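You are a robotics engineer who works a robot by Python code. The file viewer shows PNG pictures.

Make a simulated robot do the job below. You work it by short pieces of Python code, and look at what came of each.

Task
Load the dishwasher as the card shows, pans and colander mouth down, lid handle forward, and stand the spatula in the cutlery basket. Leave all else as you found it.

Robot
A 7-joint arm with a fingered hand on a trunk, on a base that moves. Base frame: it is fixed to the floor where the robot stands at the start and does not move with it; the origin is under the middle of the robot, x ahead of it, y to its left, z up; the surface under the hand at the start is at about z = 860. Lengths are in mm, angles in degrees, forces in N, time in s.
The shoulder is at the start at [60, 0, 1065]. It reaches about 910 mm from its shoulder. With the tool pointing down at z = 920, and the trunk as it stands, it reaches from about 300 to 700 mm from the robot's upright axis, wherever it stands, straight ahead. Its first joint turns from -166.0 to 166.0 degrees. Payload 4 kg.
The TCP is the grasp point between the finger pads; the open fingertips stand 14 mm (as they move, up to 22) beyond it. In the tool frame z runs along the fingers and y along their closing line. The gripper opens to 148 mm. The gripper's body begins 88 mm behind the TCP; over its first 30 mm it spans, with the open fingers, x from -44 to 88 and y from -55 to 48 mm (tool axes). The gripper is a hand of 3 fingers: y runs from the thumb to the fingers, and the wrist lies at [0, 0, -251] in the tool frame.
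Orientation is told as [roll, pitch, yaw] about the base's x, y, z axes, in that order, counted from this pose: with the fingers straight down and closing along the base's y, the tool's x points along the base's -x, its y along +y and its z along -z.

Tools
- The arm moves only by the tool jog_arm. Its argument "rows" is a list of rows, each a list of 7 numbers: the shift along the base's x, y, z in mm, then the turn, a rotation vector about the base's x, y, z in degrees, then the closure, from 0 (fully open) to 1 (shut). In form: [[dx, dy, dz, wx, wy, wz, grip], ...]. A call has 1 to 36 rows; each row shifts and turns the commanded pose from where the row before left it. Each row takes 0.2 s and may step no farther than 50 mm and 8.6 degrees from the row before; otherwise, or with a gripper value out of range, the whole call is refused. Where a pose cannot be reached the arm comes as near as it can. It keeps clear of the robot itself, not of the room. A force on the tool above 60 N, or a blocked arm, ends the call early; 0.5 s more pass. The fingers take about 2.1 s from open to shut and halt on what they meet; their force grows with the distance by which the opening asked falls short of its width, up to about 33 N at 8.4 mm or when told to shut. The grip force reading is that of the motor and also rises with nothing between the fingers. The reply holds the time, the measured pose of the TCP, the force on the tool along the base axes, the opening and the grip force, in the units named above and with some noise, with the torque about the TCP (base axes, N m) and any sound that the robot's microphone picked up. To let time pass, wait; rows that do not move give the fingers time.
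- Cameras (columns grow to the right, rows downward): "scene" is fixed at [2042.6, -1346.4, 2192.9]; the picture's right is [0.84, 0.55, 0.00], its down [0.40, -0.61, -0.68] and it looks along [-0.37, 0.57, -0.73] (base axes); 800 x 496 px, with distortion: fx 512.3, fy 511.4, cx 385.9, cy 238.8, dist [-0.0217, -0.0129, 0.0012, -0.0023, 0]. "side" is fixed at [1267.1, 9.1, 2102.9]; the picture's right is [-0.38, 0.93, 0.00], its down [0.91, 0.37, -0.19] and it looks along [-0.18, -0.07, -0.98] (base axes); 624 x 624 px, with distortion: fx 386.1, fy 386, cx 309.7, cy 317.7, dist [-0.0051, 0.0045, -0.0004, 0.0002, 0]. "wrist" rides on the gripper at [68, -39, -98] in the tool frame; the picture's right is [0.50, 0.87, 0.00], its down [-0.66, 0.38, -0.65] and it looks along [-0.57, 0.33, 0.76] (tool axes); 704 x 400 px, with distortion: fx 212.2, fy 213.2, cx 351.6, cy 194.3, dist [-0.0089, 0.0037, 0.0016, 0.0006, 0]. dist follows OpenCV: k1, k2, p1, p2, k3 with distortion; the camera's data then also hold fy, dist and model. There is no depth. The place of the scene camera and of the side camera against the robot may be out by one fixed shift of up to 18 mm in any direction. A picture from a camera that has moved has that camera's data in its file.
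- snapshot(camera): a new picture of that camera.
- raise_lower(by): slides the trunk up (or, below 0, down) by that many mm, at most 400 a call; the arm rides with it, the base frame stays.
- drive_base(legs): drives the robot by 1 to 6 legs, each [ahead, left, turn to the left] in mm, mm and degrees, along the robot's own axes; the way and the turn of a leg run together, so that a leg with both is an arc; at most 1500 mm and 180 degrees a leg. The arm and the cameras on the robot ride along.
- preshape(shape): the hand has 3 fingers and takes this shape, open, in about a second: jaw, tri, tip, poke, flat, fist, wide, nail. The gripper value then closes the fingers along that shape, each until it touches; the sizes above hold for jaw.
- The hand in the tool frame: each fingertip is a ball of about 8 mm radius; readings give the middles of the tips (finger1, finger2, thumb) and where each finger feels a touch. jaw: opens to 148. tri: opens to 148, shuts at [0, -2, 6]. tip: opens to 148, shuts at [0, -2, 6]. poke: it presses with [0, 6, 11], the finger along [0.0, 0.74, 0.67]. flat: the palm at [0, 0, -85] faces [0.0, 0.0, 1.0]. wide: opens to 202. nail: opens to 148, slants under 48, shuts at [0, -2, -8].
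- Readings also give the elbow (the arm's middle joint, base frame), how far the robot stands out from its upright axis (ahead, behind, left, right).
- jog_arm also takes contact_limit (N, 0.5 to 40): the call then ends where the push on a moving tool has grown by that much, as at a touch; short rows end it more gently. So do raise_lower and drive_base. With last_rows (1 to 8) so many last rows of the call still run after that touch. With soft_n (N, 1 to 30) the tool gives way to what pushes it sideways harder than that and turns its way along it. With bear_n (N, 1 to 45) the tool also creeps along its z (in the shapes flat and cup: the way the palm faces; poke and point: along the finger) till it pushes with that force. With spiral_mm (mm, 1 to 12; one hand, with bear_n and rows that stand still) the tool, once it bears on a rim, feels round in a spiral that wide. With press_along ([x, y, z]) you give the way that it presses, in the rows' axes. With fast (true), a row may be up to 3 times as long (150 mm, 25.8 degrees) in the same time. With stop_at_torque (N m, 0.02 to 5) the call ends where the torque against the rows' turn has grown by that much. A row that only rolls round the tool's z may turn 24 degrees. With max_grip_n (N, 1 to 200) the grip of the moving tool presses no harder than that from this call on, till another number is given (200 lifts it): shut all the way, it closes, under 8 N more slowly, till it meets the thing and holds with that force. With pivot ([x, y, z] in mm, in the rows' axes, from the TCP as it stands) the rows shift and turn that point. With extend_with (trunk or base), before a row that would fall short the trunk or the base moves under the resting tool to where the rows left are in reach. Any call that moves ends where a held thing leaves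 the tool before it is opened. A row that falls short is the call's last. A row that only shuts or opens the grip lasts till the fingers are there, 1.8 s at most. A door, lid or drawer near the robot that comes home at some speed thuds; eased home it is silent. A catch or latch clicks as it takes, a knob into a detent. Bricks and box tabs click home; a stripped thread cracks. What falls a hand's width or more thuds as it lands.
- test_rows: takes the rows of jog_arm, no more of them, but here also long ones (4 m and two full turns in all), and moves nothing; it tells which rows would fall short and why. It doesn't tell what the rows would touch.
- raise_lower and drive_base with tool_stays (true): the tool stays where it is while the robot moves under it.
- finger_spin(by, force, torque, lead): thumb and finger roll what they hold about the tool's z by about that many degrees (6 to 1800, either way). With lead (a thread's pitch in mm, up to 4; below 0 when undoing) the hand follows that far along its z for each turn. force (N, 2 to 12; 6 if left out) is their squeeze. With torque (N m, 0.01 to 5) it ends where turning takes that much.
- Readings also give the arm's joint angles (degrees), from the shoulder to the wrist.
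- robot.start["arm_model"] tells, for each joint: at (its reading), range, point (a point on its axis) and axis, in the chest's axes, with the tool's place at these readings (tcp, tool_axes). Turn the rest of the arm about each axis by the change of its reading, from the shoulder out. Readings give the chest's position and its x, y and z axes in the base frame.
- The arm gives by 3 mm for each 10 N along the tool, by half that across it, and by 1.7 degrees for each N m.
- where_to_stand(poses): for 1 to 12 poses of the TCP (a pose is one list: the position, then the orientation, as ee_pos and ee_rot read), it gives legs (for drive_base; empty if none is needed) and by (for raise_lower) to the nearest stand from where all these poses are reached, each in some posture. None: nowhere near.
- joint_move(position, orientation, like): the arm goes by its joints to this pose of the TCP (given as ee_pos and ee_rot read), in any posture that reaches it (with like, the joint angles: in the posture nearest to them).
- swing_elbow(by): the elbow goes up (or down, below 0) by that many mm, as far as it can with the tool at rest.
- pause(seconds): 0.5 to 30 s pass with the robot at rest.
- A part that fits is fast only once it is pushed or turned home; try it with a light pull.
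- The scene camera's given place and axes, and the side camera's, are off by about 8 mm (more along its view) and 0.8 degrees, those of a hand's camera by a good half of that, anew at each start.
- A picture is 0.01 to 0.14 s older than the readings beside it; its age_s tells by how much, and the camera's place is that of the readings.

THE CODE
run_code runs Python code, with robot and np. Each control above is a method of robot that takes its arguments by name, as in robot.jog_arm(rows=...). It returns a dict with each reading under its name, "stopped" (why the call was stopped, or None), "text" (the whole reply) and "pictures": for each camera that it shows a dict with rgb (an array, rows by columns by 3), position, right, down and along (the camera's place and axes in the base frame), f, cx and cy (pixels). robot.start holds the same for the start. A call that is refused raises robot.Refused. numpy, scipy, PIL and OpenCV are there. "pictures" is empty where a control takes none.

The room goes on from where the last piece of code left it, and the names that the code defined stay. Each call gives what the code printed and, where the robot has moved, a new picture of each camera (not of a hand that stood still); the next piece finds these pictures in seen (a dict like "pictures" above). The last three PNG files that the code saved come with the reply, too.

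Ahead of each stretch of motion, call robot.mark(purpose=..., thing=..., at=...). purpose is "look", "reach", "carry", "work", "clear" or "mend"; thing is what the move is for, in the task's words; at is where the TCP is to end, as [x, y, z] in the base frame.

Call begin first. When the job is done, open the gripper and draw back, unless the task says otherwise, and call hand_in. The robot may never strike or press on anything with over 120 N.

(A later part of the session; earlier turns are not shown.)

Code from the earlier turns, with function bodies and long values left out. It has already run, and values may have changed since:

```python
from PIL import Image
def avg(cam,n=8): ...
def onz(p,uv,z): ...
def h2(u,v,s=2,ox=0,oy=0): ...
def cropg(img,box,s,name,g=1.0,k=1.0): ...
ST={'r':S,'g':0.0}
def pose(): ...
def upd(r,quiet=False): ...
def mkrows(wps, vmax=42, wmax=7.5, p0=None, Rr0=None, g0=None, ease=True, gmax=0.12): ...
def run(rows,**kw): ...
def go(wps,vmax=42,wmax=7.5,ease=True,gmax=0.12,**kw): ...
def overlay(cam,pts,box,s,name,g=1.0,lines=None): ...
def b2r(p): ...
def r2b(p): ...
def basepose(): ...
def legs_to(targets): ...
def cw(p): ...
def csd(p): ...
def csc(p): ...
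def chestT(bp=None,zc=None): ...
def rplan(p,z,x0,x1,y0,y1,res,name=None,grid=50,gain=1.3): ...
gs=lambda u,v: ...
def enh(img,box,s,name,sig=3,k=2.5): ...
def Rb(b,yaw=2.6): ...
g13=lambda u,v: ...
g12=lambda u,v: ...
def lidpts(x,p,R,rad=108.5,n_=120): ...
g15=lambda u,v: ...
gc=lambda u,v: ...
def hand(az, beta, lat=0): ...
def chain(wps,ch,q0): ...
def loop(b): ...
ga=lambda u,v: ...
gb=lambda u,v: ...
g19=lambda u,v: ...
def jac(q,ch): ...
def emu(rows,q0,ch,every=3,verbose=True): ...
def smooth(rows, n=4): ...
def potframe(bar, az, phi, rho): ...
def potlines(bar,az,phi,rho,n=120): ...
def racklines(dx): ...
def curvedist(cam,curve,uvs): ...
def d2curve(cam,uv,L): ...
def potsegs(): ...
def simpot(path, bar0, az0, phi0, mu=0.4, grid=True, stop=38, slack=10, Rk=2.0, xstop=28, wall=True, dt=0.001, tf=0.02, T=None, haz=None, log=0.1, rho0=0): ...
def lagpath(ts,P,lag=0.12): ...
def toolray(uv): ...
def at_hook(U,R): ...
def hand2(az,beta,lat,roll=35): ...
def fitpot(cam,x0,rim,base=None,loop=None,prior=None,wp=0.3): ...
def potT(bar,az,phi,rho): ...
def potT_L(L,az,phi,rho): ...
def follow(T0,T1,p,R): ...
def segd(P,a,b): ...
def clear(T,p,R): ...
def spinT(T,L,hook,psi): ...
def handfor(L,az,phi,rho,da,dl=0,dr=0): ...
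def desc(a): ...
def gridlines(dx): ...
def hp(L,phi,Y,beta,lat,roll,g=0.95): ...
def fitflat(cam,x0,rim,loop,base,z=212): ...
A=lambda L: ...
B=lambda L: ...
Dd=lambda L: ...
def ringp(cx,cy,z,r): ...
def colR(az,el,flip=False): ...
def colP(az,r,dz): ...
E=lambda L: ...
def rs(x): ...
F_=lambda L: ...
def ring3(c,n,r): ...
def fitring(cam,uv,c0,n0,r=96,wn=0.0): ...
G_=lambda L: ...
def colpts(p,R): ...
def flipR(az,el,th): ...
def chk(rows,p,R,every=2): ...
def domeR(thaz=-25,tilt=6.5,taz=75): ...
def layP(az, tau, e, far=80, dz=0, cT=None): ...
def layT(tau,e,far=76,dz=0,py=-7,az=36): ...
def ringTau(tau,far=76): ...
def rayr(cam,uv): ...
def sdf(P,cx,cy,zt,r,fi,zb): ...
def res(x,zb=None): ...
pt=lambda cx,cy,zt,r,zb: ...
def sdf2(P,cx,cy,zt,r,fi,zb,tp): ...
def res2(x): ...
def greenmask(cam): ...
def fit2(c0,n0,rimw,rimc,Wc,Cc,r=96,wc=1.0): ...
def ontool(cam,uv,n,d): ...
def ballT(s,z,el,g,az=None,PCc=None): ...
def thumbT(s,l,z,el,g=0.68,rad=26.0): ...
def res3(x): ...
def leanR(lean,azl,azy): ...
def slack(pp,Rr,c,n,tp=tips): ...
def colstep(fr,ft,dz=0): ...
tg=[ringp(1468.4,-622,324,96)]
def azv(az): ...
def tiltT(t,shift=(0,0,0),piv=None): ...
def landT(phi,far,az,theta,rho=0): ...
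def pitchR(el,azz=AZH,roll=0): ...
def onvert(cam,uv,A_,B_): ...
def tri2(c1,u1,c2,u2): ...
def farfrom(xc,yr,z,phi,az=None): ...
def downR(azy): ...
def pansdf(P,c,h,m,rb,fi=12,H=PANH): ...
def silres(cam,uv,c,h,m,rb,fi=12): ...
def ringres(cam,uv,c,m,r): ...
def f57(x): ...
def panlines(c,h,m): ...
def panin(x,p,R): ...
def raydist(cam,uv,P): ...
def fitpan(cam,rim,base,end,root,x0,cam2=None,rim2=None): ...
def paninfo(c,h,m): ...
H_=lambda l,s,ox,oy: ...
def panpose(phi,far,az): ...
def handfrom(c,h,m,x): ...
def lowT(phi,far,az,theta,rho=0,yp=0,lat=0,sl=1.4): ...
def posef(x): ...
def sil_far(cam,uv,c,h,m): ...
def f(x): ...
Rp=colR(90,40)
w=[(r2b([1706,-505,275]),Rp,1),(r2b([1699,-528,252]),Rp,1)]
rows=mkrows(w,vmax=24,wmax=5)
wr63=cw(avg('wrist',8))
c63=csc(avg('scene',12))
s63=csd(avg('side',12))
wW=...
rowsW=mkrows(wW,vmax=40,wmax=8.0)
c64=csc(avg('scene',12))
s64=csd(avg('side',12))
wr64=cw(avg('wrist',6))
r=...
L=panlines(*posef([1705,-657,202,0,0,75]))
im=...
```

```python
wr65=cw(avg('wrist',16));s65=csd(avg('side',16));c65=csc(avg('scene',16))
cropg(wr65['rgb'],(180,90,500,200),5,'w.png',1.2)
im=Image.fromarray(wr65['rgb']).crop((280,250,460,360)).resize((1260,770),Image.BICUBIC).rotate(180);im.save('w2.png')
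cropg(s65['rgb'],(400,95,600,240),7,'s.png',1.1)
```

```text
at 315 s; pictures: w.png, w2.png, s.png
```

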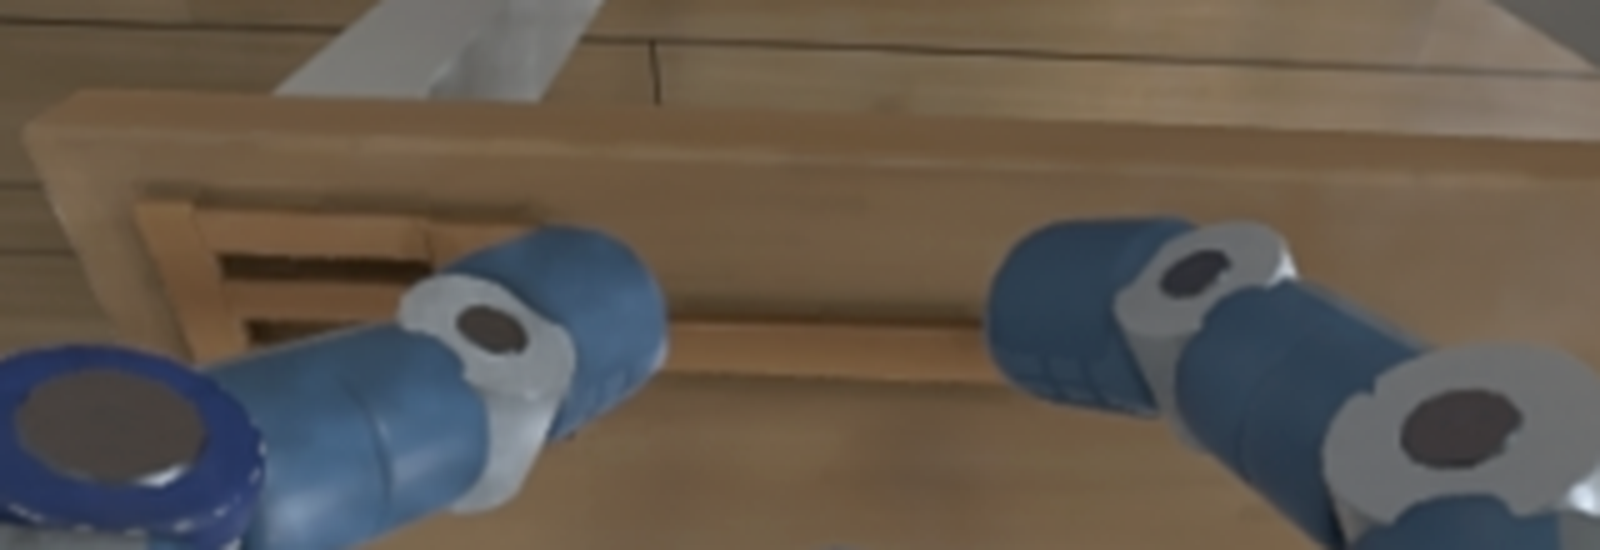

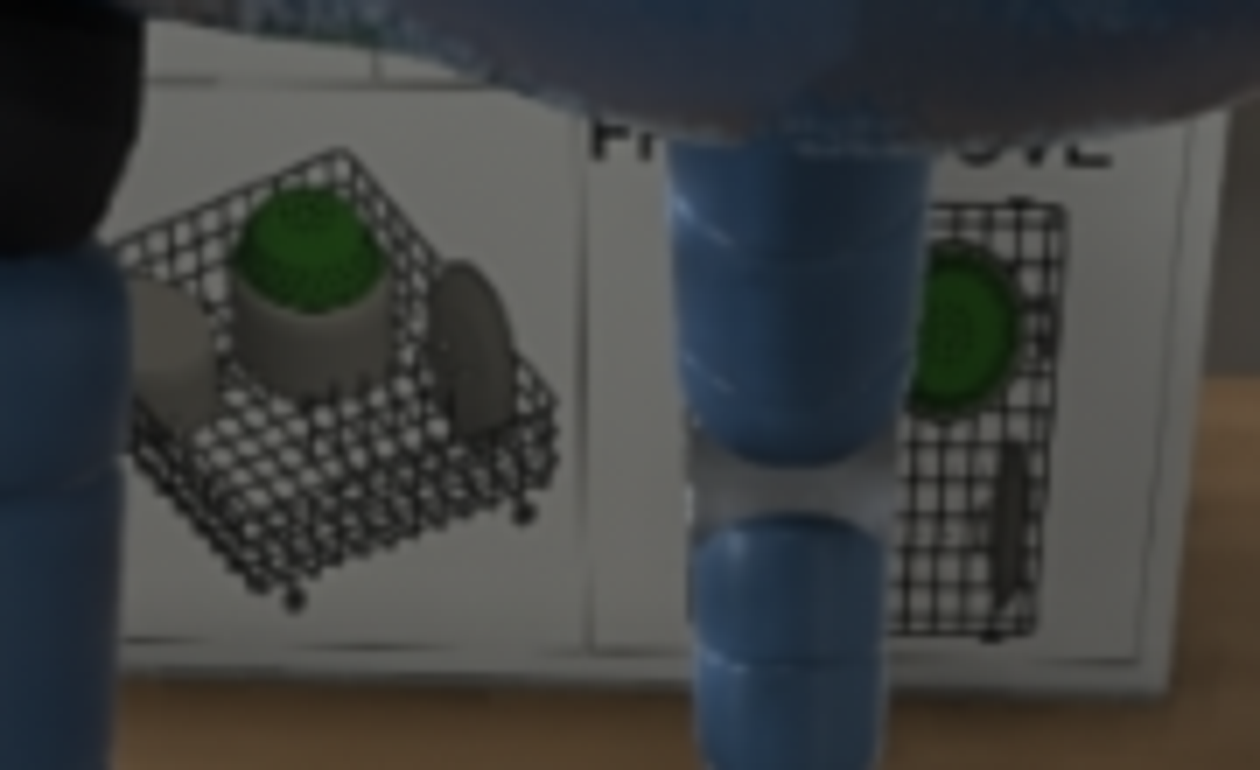

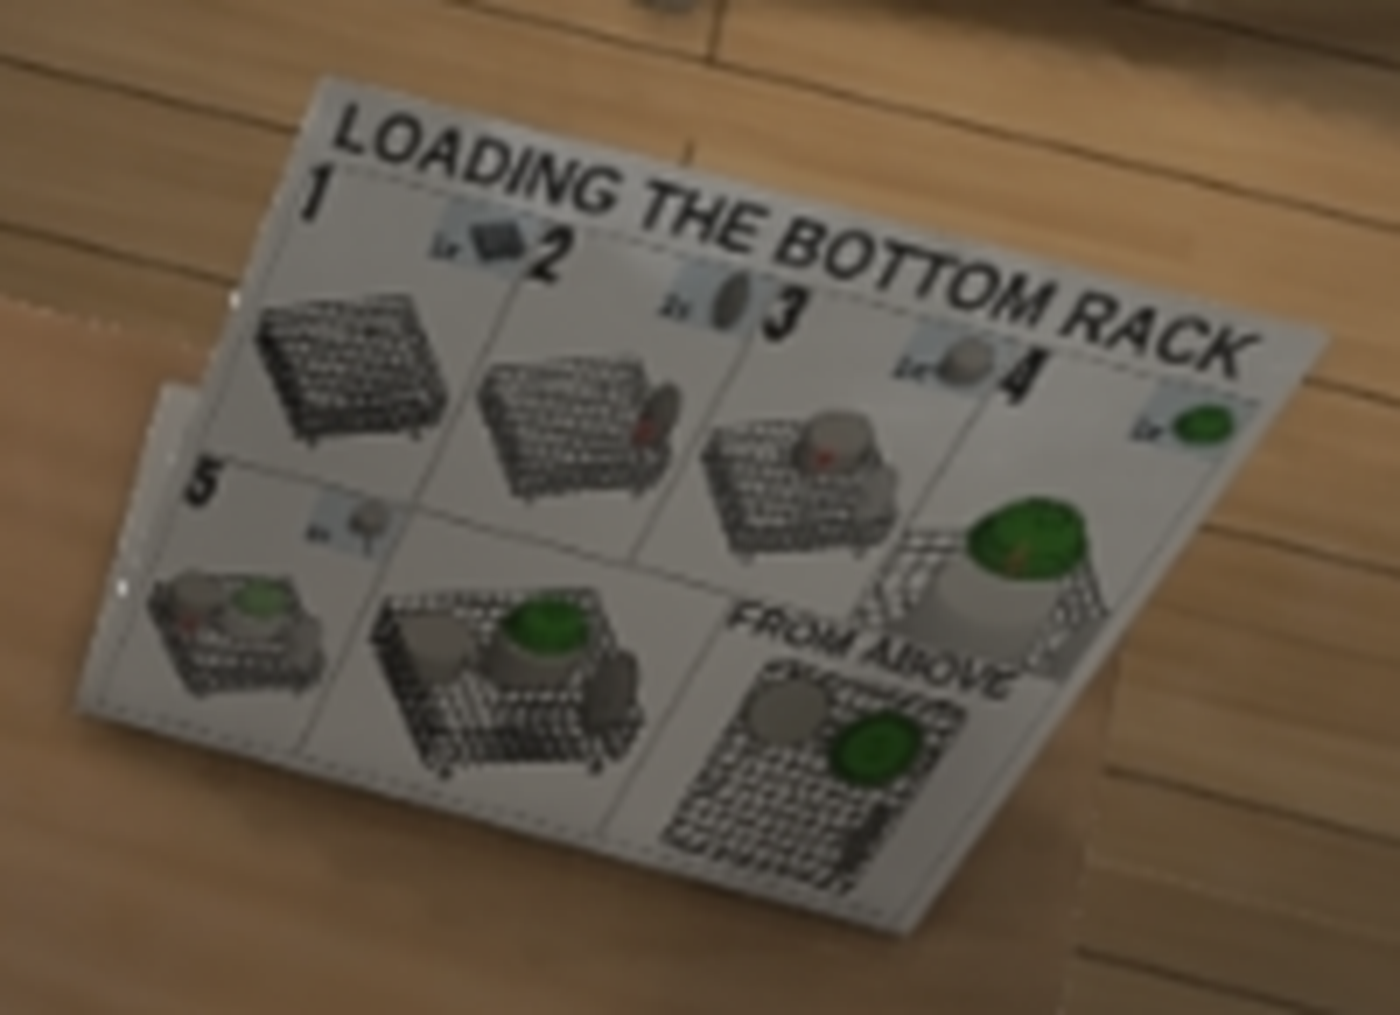

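```python
for uv in [(700,322),(950,328),(700,374),(950,380),(135,203),(430,222)]: print(uv,b2r(onz(wr65,h2(*uv,5,180,90),863)).round(1),b2r(onz(wr65,h2(*uv,5,180,90),857)).round(1))
print('edge',[b2r(onz(wr65,h2(*uv,5,180,90),857)).round(1) for uv in [(200,135),(800,158),(1400,178)]])
Rs=downR(180);ps=r2b([740,345,905])-Rs@[0,-6,0]
robot.mark(purpose='reach',thing='spatula',at=[float(v) for v in ps-[0,0,38]])
r=robot.preshape(shape='nail');upd(r);ST['g']=0
rows=mkrows([(ps+[0,0,30],downR(185),0.62),(ps,Rs,0.70)],vmax=30,wmax=7.5,gmax=0.1);print(len(rows));emu(rows,ST['r']['joint angles'],chestT(),4)
r=run(rows)
wr66=cw(avg('wrist',12));s66=csd(avg('side',12));p,R=pose()
T=np.array(ST['r']['fingertips'])
overlay(wr66,[p+R@t for t in T],(100,20,600,330),3,'w.png',1.3,[r2b([[740,Y,863] for Y in np.arange(225,525,10.)])]);
```

```text
(700, 322) [747.7 397.3 863. ] [744.2 398.2 857. ]
(950, 328) [748.6 337.1 863. ] [745.2 336.4 857. ]
(700, 374) [733.  398.1 863. ] [729.1 399.  857. ]
(950, 380) [733.9 335.7 863. ] [730.1 335.  857. ]
(135, 203) [772.6 521.7 863. ] [769.8 525.9 857. ]
(430, 222) [770.7 456.7 863. ] [767.8 459.2 857. ]
edge [array([786.2, 505.3, 857. ]), array([786.3, 373.8, 857. ]), array([787.8, 239.3, 857. ])]
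t 315.6 stop: None pos [760.2, 444.7, 991.0] rot [0.0, 0.0, 158.2] F [0.0, -0.7, -0.1] M [0.0, -0.03, -0.01] open 140.8 gf 0.0
  q [14.6, 19.6, 21.4, 67.7, -7.1, 94.0, -25.3] elbow [995.6, 659.5, 1184.7] base [1171.1, 766.3, -142.2] trunk [-312.0, 278.0]
   {'stopped': None, 'time_s': 315.6, 'ee_pos': [760.2, 444.7, 991.0], 'ee_rot': [0.0, 0.0, 158.2], 'wrist_force': [0.0, -0.7, -0.1], 'moment': [0.0, -0.03, -0.01], 'opening': 140.8, 'grip_force': 0.0, 'shape': 'nail', 'fingertips': [[70.5, 40.8, 6.5], [-69.9, 39.8, 7.1], [-0.4, -80.8, 6.4]], 'joint angles': [14.6, 19.6, 21.4, 67.7, -7.1, 94.0, -25.3], 'elbow': [995.6, 659.5, 1184.7], 'trunk travel left (down, up)': [-312.0, 278.0], 'robot x, y, heading': [1171.1, 766.3, -142.2], 'stands out': [604.0, 329.0, 312.0, 272.0], 'chest position': [1171.9, 766.8, 876.9], 'chest axes': [[-0.7899, -0.6132, -0.0001], [0.6132, -0.7899, -0.0001], [0.0, -0.0001, 1.0]], 'stops so far': 1}
10
0 [793. 362. 990.] q [ 14.  21.  21.  65.  -7.  95. -22.] elb [1052.  549. 1178.] d 595.0 err 0.0
4 [746. 350. 971.] q [10. 31. 15. 54. -8. 97.  5.] elb [1011.  524. 1149.] d 622.0 err 0.0
8 [733. 346. 917.] q [ 8. 32. 10. 61. -5. 88. 31.] elb [1008.  519. 1145.] d 605.0 err 0.0
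9 [733. 346. 904.] q [ 8. 31. 10. 64. -5. 85. 33.] elb [1009.  519. 1146.] d 599.0 err 0.0
t 319.0 stop: None pos [692.9, 421.6, 905.3] rot [-0.1, 0.1, 96.0] F [0.8, 0.3, -0.2] M [-0.02, 0.0, -0.02] open 42.9 gf 0.0
  q [7.5, 31.2, 8.7, 63.9, -4.4, 85.3, 32.1] elbow [950.1, 622.3, 1144.4] base [1171.1, 766.3, -142.2] trunk [-312.0, 278.0]
   {'stopped': None, 'time_s': 319.0, 'ee_pos': [692.9, 421.6, 905.3], 'ee_rot': [-0.1, 0.1, 96.0], 'wrist_force': [0.8, 0.3, -0.2], 'moment': [-0.02, 0.0, -0.02], 'opening': 42.9, 'grip_force': 0.0, 'shape': 'nail', 'fingertips': [[26.0, 14.5, -7.7], [-25.3, 15.1, -9.5], [0.1, -29.9, -8.0]], 'joint angles': [7.5, 31.2, 8.7, 63.9, -4.4, 85.3, 32.1], 'elbow': [950.1, 622.3, 1144.4], "joints allow a turn about the tool's z of": [150.0, -220.0], 'trunk travel left (down, up)': [-312.0, 278.0], 'robot x, y, heading': [1171.1, 766.3, -142.2], 'stands out': [663.0, 329.0, 312.0, 272.0], 'chest position': [1171.9, 766.8, 876.9], 'chest axes': [[-0.7899, -0.6132, -0.0001], [0.6132, -0.7899, 0.0], [-0.0001, -0.0001, 1.0]], 'stops so far': 1}
at 319 s; pictures: scene, wrist, side, w.png
```

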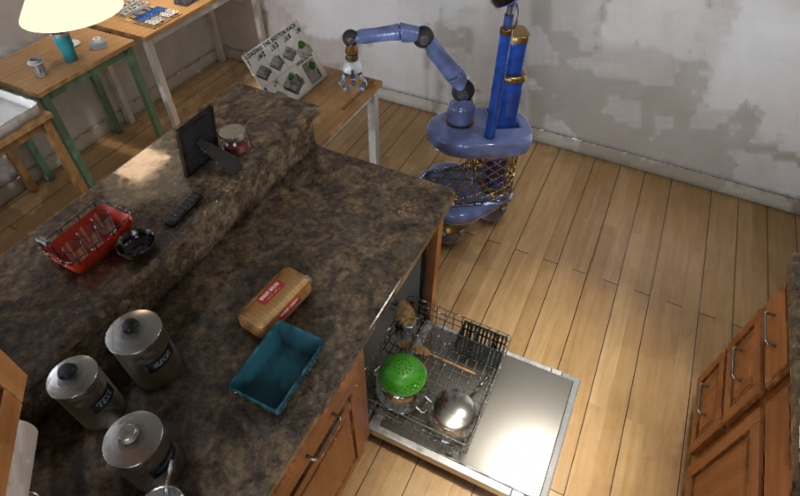

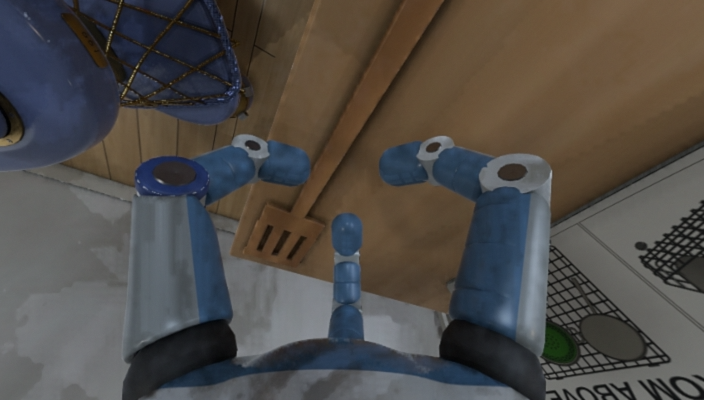

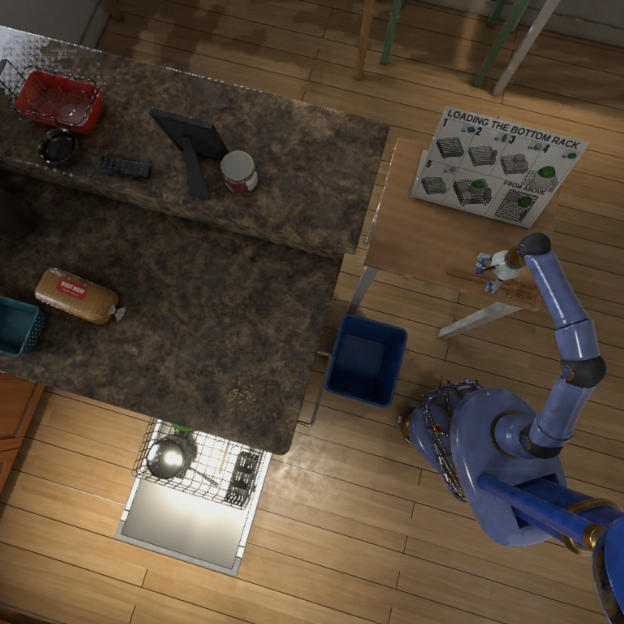

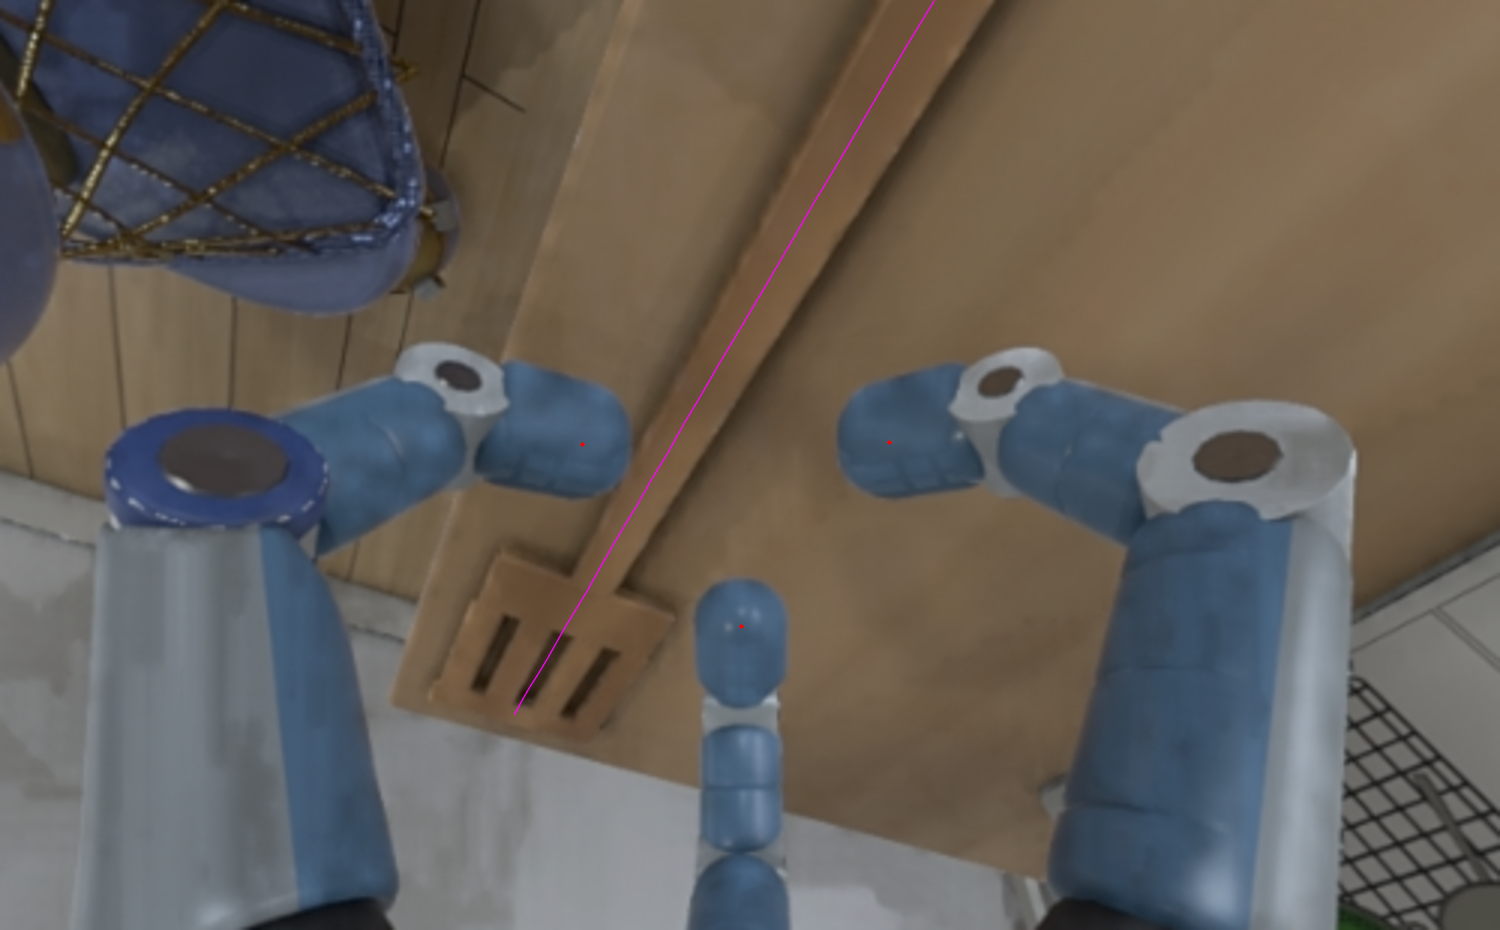

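```python
P,e=tri2(wr66,h2(430,695,3,100,20),wr65,h2(135,203,5,180,90));print('head corner',b2r(P).round(1),e)
P,e=tri2(wr66,h2(472,690,3,100,20),wr65,h2(222,256,5,180,90));print('slot corner',b2r(P).round(1),e)
for uv in [(878,2),(994,2),(760,240),(840,240),(640,452),(705,452),(573,577),(617,595),(500,555),(675,617),(430,695),(590,738)]: print(uv,b2r(onz(wr66,h2(*uv,3,100,20),863)).round(1))
print('table edge',[b2r(onz(wr66,h2(*uv,3,100,20),857)).round(1) for uv in [(630,2),(510,335),(395,690)]])
im=Image.fromarray(np.clip(wr66['rgb']*1.6,0,255).astype(np.uint8)).crop((520,260,704,400)).resize((1288,980),Image.BICUBIC).rotate(180);im.save('w2.png')
```

```text
head corner [771.  524.  859.7] 0.14952736667191824
slot corner [758.7 508.2 861.7] 2.0483940921827473
(878, 2) [748.1 272.9 863. ]
(994, 2) [730.9 263.  863. ]
(760, 240) [745.8 316.5 863. ]
(840, 240) [731.3 308.1 863. ]
(640, 452) [746.2 378.4 863. ]
(705, 452) [731.4 369.8 863. ]
(573, 577) [745.6 431.8 863. ]
(617, 595) [730.7 432.5 863. ]
(500, 555) [767.9 433.9 863. ]
(675, 617) [710.1 432.7 863. ]
(430, 695) [770.9 518.5 863. ]
(590, 738) [708.3 516.5 863. ]
table edge [array([785.4, 294.8, 857. ]), array([786., 367., 857.]), array([783.5, 532.1, 857. ])]
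at 319 s; pictures: w2.png
```

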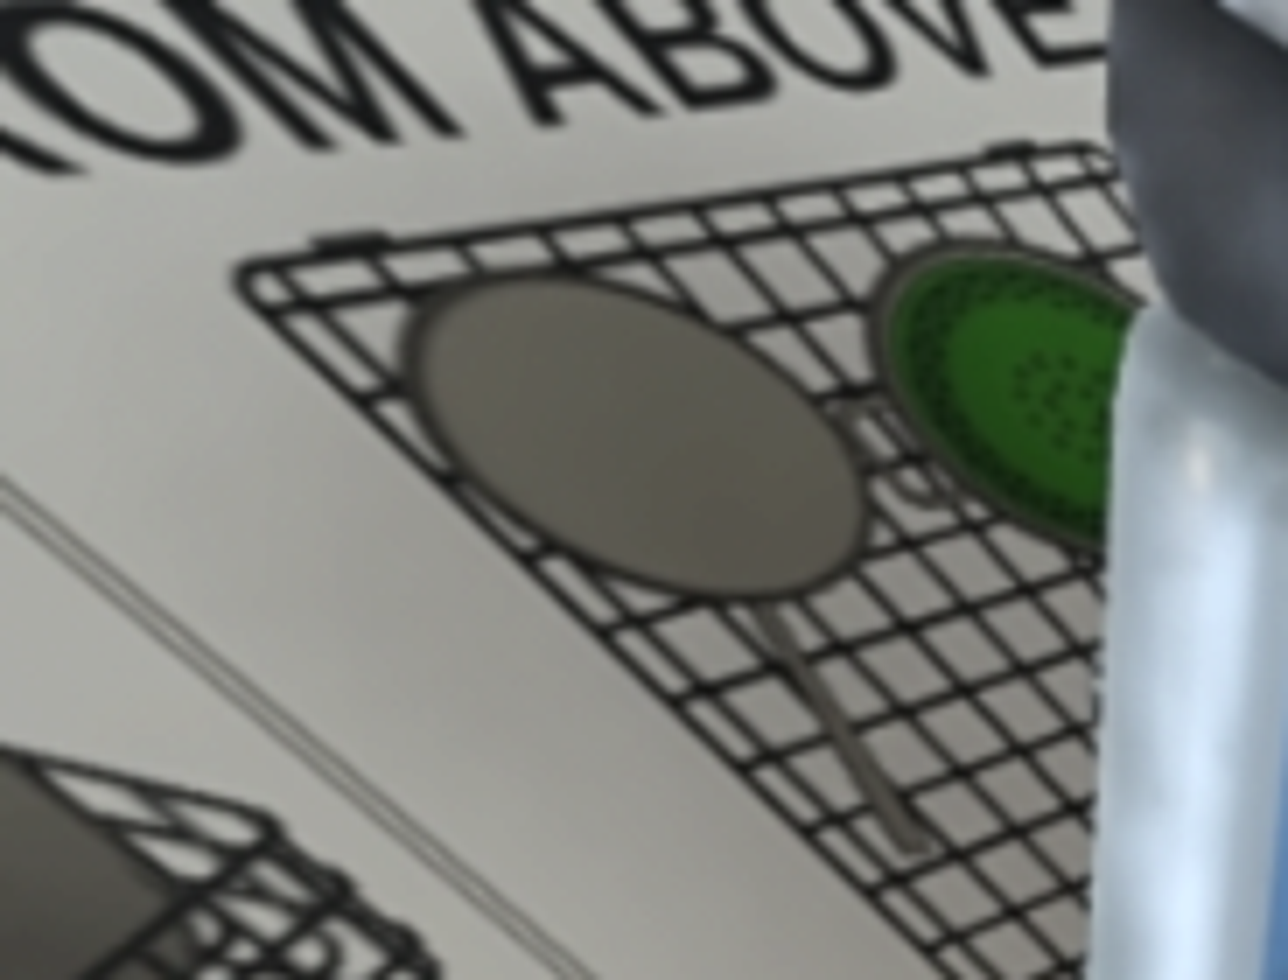

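```python
pg=r2b([738.7,345,862])-Rs@[0,-6,0]
robot.mark(purpose='reach',thing='spatula',at=[float(v) for v in pg])
r=go([(pg,Rs,0.70)],vmax=14)
r=run([[0,0,0,0,0,0,0.70]]*3,bear_n=3)
r=run([[0,0,0,0,0,0,1.0]],bear_n=3,max_grip_n=5)
wr67=cw(avg('wrist',4));cropg(wr67['rgb'],(150,40,550,320),3,'w.png',1.3)
```

```text
t 320.4 stop: None pos [693.1, 419.6, 862.7] rot [-0.1, 0.1, 96.0] F [-0.9, 0.1, 0.5] M [0.01, -0.03, -0.02] open 42.9 gf 0.1
  q [7.4, 31.8, 8.4, 70.3, -4.4, 78.2, 32.5] elbow [947.0, 619.9, 1140.0] base [1171.1, 766.3, -142.2] trunk [-312.0, 278.0]
   {'stopped': None, 'time_s': 320.4, 'ee_pos': [693.1, 419.6, 862.7], 'ee_rot': [-0.1, 0.1, 96.0], 'wrist_force': [-0.9, 0.1, 0.5], 'moment': [0.01, -0.03, -0.02], 'opening': 42.9, 'grip_force': 0.1, 'shape': 'nail', 'fingertips': [[26.0, 14.5, -7.7], [-25.8, 15.2, -9.2], [0.1, -29.9, -8.0]], 'joint angles': [7.4, 31.8, 8.4, 70.3, -4.4, 78.2, 32.5], 'elbow': [947.0, 619.9, 1140.0], "joints allow a turn about the tool's z of": [150.0, -230.0], 'trunk travel left (down, up)': [-312.0, 278.0], 'robot x, y, heading': [1171.1, 766.3, -142.2], 'stands out': [665.0, 329.0, 312.0, 272.0], 'chest position': [1171.9, 766.9, 877.0], 'chest axes': [[-0.7899, -0.6132, 0.0], [0.6132, -0.7899, -0.0001], [0.0, -0.0001, 1.0]], 'stops so far': 1}
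t 321.3 stop: None pos [693.7, 419.1, 859.5] rot [0.0, 0.2, 96.0] F [-0.9, 0.0, 1.2] M [-0.06, 0.0, -0.03] open 43.2 gf 0.1
  q [7.4, 31.9, 8.4, 70.7, -4.4, 77.7, 32.5] elbow [947.0, 619.9, 1140.0] base [1171.1, 766.3, -142.2] trunk [-312.0, 278.0]
   {'stopped': None, 'time_s': 321.3, 'ee_pos': [693.7, 419.1, 859.5], 'ee_rot': [0.0, 0.2, 96.0], 'wrist_force': [-0.9, 0.0, 1.2], 'mean force': [-0.09, -0.26, 0.8], 'moment': [-0.06, 0.0, -0.03], 'opening': 43.2, 'grip_force': 0.1, 'shape': 'nail', 'fingertips': [[26.0, 14.5, -7.7], [-25.8, 15.2, -9.2], [0.1, -29.9, -8.0]], 'touch': [[21.5, 13.3, 0.0], None, None], 'joint angles': [7.4, 31.9, 8.4, 70.7, -4.4, 77.7, 32.5], 'elbow': [947.0, 619.9, 1140.0], "joints allow a turn about the tool's z of": [150.0, -230.0], 'trunk travel left (down, up)': [-312.0, 278.0], 'robot x, y, heading': [1171.1, 766.3, -142.2], 'stands out': [666.0, 329.0, 312.0, 272.0], 'chest position': [1171.9, 766.9, 877.0], 'chest axes': [[-0.7899, -0.6132, 0.0], [0.6132, -0.7899, -0.0001], [0.0001, 0.0, 1.0]], 'stops so far': 1}
t 322.0 stop: None pos [693.9, 419.2, 859.0] rot [-0.1, 0.1, 96.0] F [0.4, 0.2, 2.0] M [-0.02, -0.01, -0.01] open 33.6 gf 0.1
  q [7.4, 31.9, 8.4, 70.7, -4.4, 77.7, 32.5] elbow [946.8, 622.2, 1141.9] base [1171.1, 766.3, -142.2] trunk [-312.0, 278.0]
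   {'stopped': None, 'time_s': 322.0, 'ee_pos': [693.9, 419.2, 859.0], 'ee_rot': [-0.1, 0.1, 96.0], 'wrist_force': [0.4, 0.2, 2.0], 'moment': [-0.02, -0.01, -0.01], 'opening': 33.6, 'grip_force': 0.1, 'shape': 'nail', 'fingertips': [[19.7, 12.0, -8.2], [-20.2, 12.8, -9.0], [0.0, -23.3, -9.0]], 'touch': [None, None, [-1.0, -21.8, -1.2]], 'joint angles': [7.4, 31.9, 8.4, 70.7, -4.4, 77.7, 32.5], 'elbow': [946.8, 622.2, 1141.9], "joints allow a turn about the tool's z of": [150.0, -230.0], 'trunk travel left (down, up)': [-312.0, 278.0], 'robot x, y, heading': [1171.1, 766.3, -142.2], 'stands out': [662.0, 329.0, 312.0, 272.0], 'chest position': [1172.0, 766.9, 876.9], 'chest axes': [[-0.7899, -0.6132, 0.0], [0.6132, -0.7899, -0.0001], [0.0001, -0.0001, 1.0]], 'stops so far': 1}
at 322 s; pictures: scene, wrist, side, w.png
```

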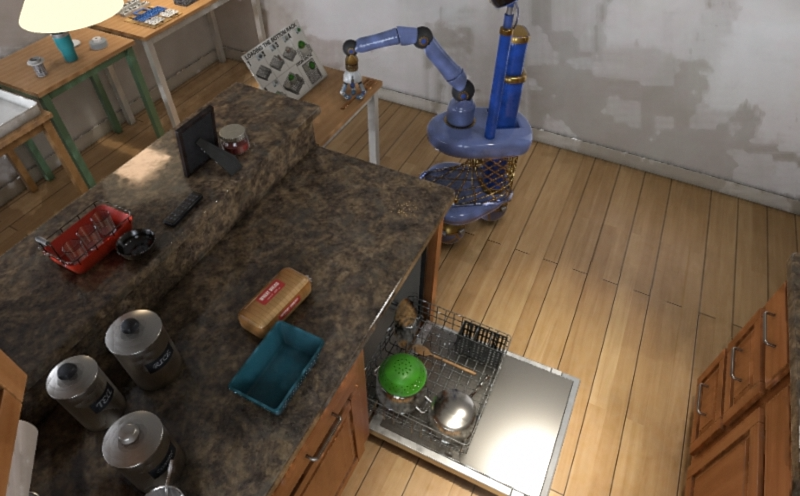

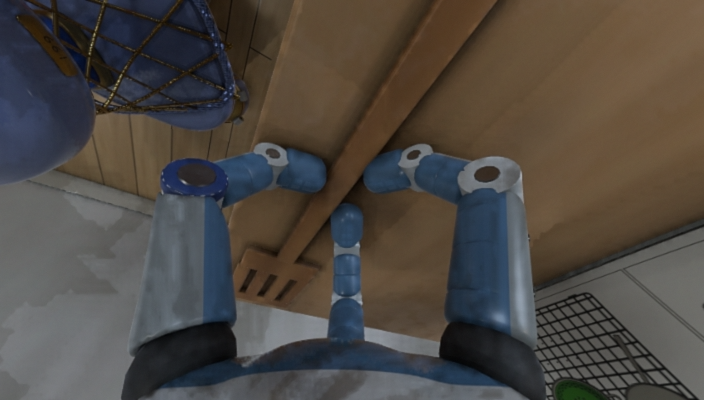

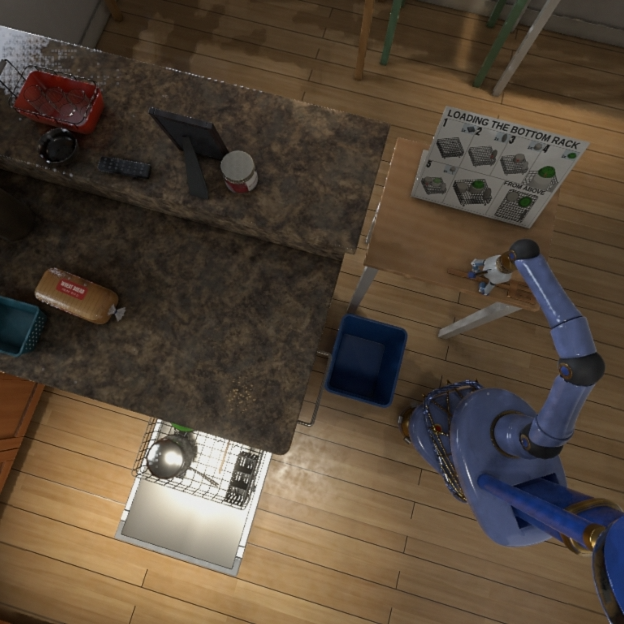

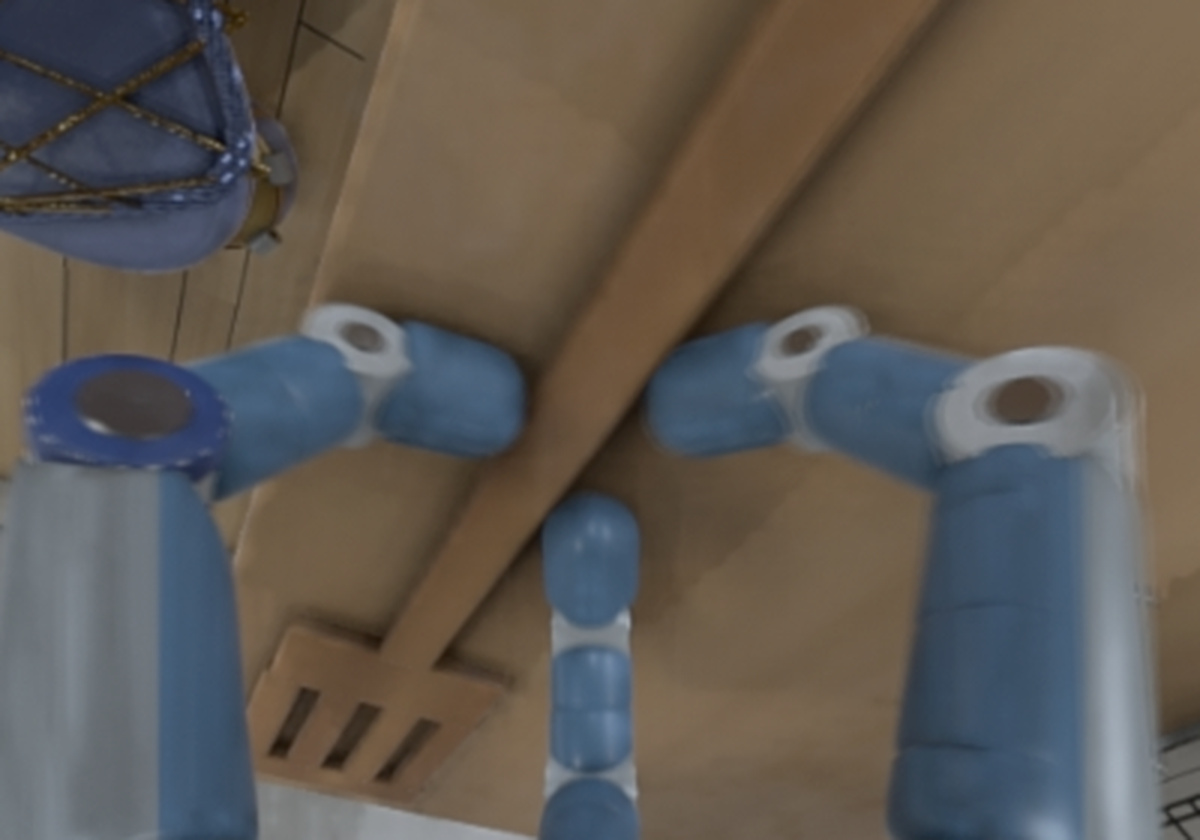

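```python
r=run([[0,0,0,0,0,0,1.0]]*4,bear_n=3,max_grip_n=5)
if r['grip_force']>3 and r['opening']>10:
    robot.mark(purpose='carry',thing='spatula',at=[float(v) for v in pose()[0]+[0,0,28]])
    r=run([[0,0,4,0,0,0,1.0]]+[[0,0,8,0,0,0,1.0]]*3)
wr68=cw(avg('wrist',4));cropg(wr68['rgb'],(150,0,550,320),3,'w.png',1.3)
```

```text
t 323.6 stop: None pos [693.8, 418.8, 859.9] rot [-0.1, 0.2, 96.0] F [1.9, -1.1, 2.9] M [-0.03, 0.01, 0.02] open 17.1 gf 4.9
  q [7.4, 31.9, 8.4, 70.6, -4.4, 77.8, 32.5] elbow [946.8, 622.2, 1141.9] base [1171.1, 766.3, -142.2] trunk [-312.0, 278.0]
   {'stopped': None, 'time_s': 323.6, 'ee_pos': [693.8, 418.8, 859.9], 'ee_rot': [-0.1, 0.2, 96.0], 'wrist_force': [1.9, -1.1, 2.9], 'mean force': [-0.63, -0.87, 3.42], 'moment': [-0.03, 0.01, 0.02], 'opening': 17.1, 'grip_force': 4.9, 'shape': 'nail', 'fingertips': [[6.9, 4.9, -8.7], [-14.2, 7.4, -7.8], [0.0, -23.3, -9.0]], 'touch': [[6.1, 0.5, -1.7], None, [0.4, -16.5, -5.8]], 'joint angles': [7.4, 31.9, 8.4, 70.6, -4.4, 77.8, 32.5], 'elbow': [946.8, 622.2, 1141.9], "joints allow a turn about the tool's z of": [150.0, -230.0], 'trunk travel left (down, up)': [-312.0, 278.0], 'robot x, y, heading': [1171.1, 766.3, -142.2], 'stands out': [652.0, 329.0, 312.0, 272.0], 'chest position': [1172.0, 766.8, 876.9], 'chest axes': [[-0.7899, -0.6132, 0.0001], [0.6132, -0.7899, -0.0001], [0.0001, -0.0001, 1.0]], 'stops so far': 1}
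t 324.9 stop: None pos [692.4, 420.5, 886.4] rot [0.0, 0.1, 96.0] F [0.0, 0.0, 0.9] M [-0.02, -0.02, -0.02] open 15.6 gf 4.9
  q [7.2, 31.5, 8.4, 66.6, -4.2, 82.2, 32.3] elbow [948.9, 619.5, 1145.2] base [1171.1, 766.3, -142.2] trunk [-312.0, 278.0]
   {'stopped': None, 'time_s': 324.9, 'ee_pos': [692.4, 420.5, 886.4], 'ee_rot': [0.0, 0.1, 96.0], 'wrist_force': [0.0, 0.0, 0.9], 'moment': [-0.02, -0.02, -0.02], 'opening': 15.6, 'grip_force': 4.9, 'shape': 'nail', 'fingertips': [[4.4, 6.7, -8.7], [-11.0, 6.8, -10.4], [0.2, -21.2, -8.1]], 'touch': [[3.8, -0.1, -3.7], [-7.6, 0.0, -3.5], [-0.5, -16.0, -6.7]], 'joint angles': [7.2, 31.5, 8.4, 66.6, -4.2, 82.2, 32.3], 'elbow': [948.9, 619.5, 1145.2], "joints allow a turn about the tool's z of": [150.0, -220.0], 'trunk travel left (down, up)': [-312.0, 278.0], 'robot x, y, heading': [1171.1, 766.3, -142.2], 'stands out': [652.0, 329.0, 312.0, 272.0], 'chest position': [1171.8, 766.8, 876.9], 'chest axes': [[-0.7899, -0.6132, -0.0001], [0.6132, -0.7899, -0.0001], [-0.0001, -0.0001, 1.0]], 'stops so far': 1}
at 325 s; pictures: scene, wrist, side, w.png
```

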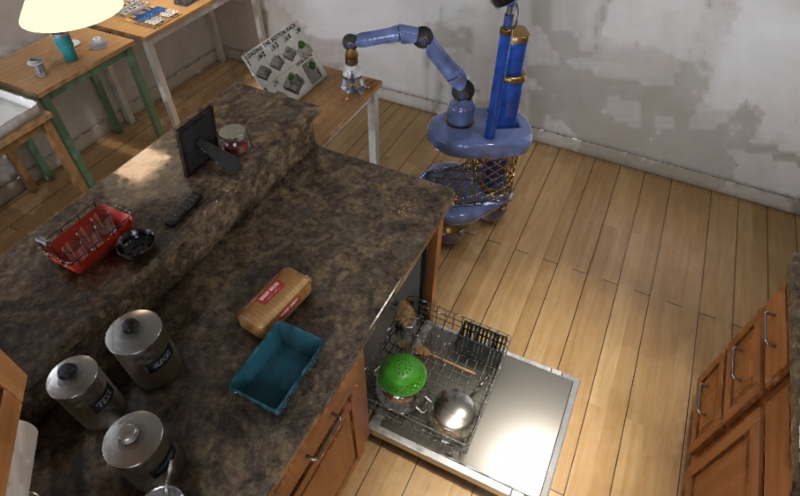

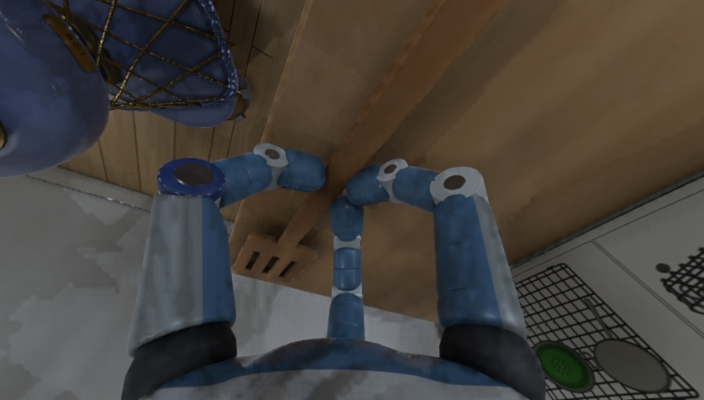

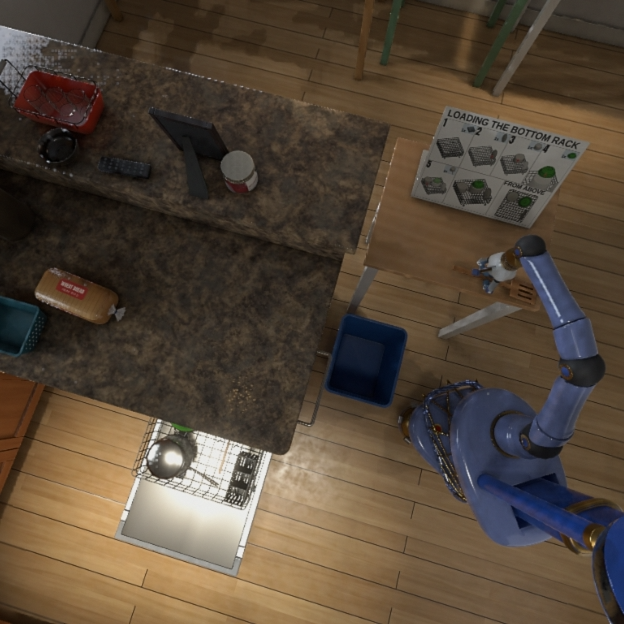

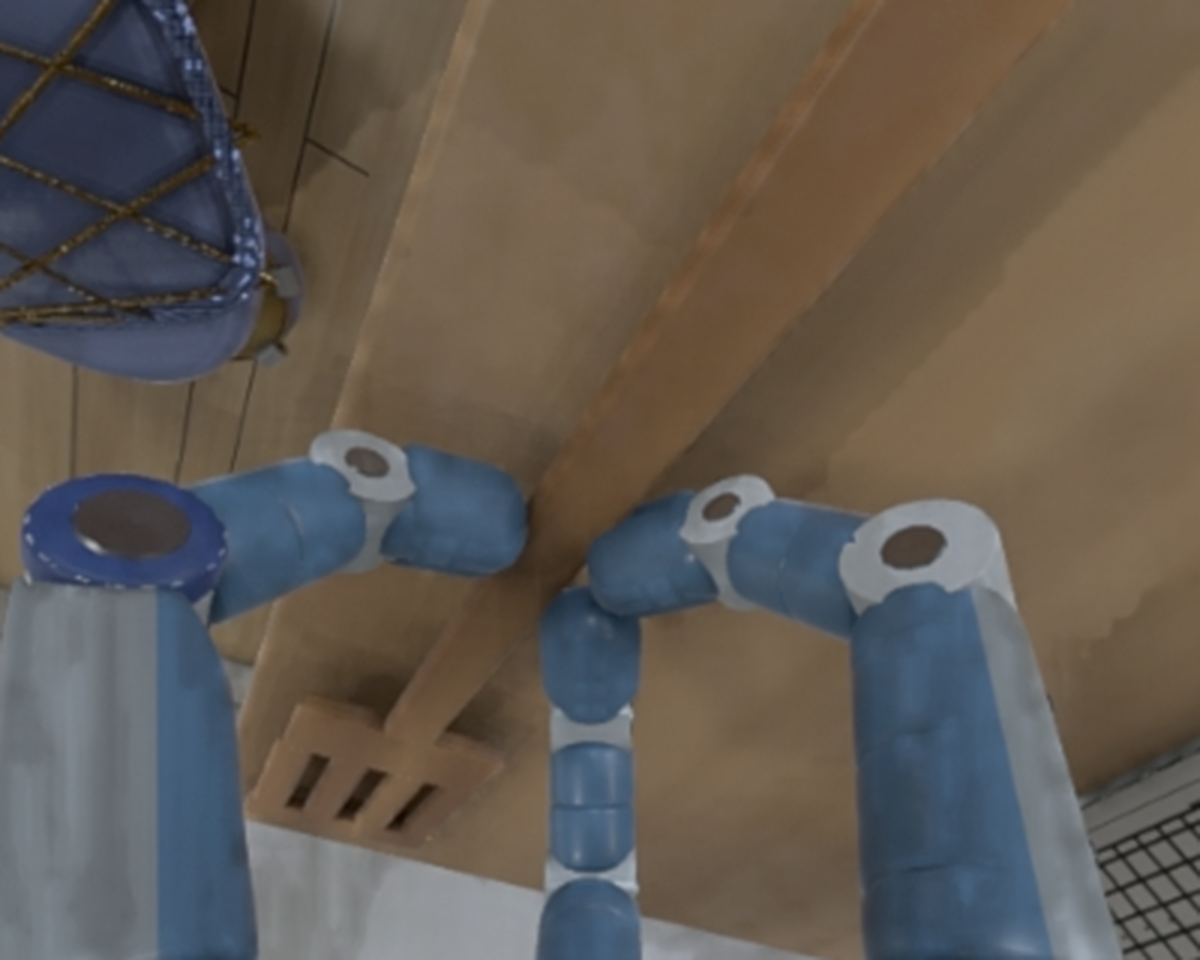

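```python
wr68=cw(avg('wrist',16));cropg(wr68['rgb'],(215,150,395,300),8,'w.png',1.3)
cropg(wr66['rgb'],(215,150,395,300),8,'w2.png',1.3)
```

```text
at 325 s; pictures: w.png, w2.png
```

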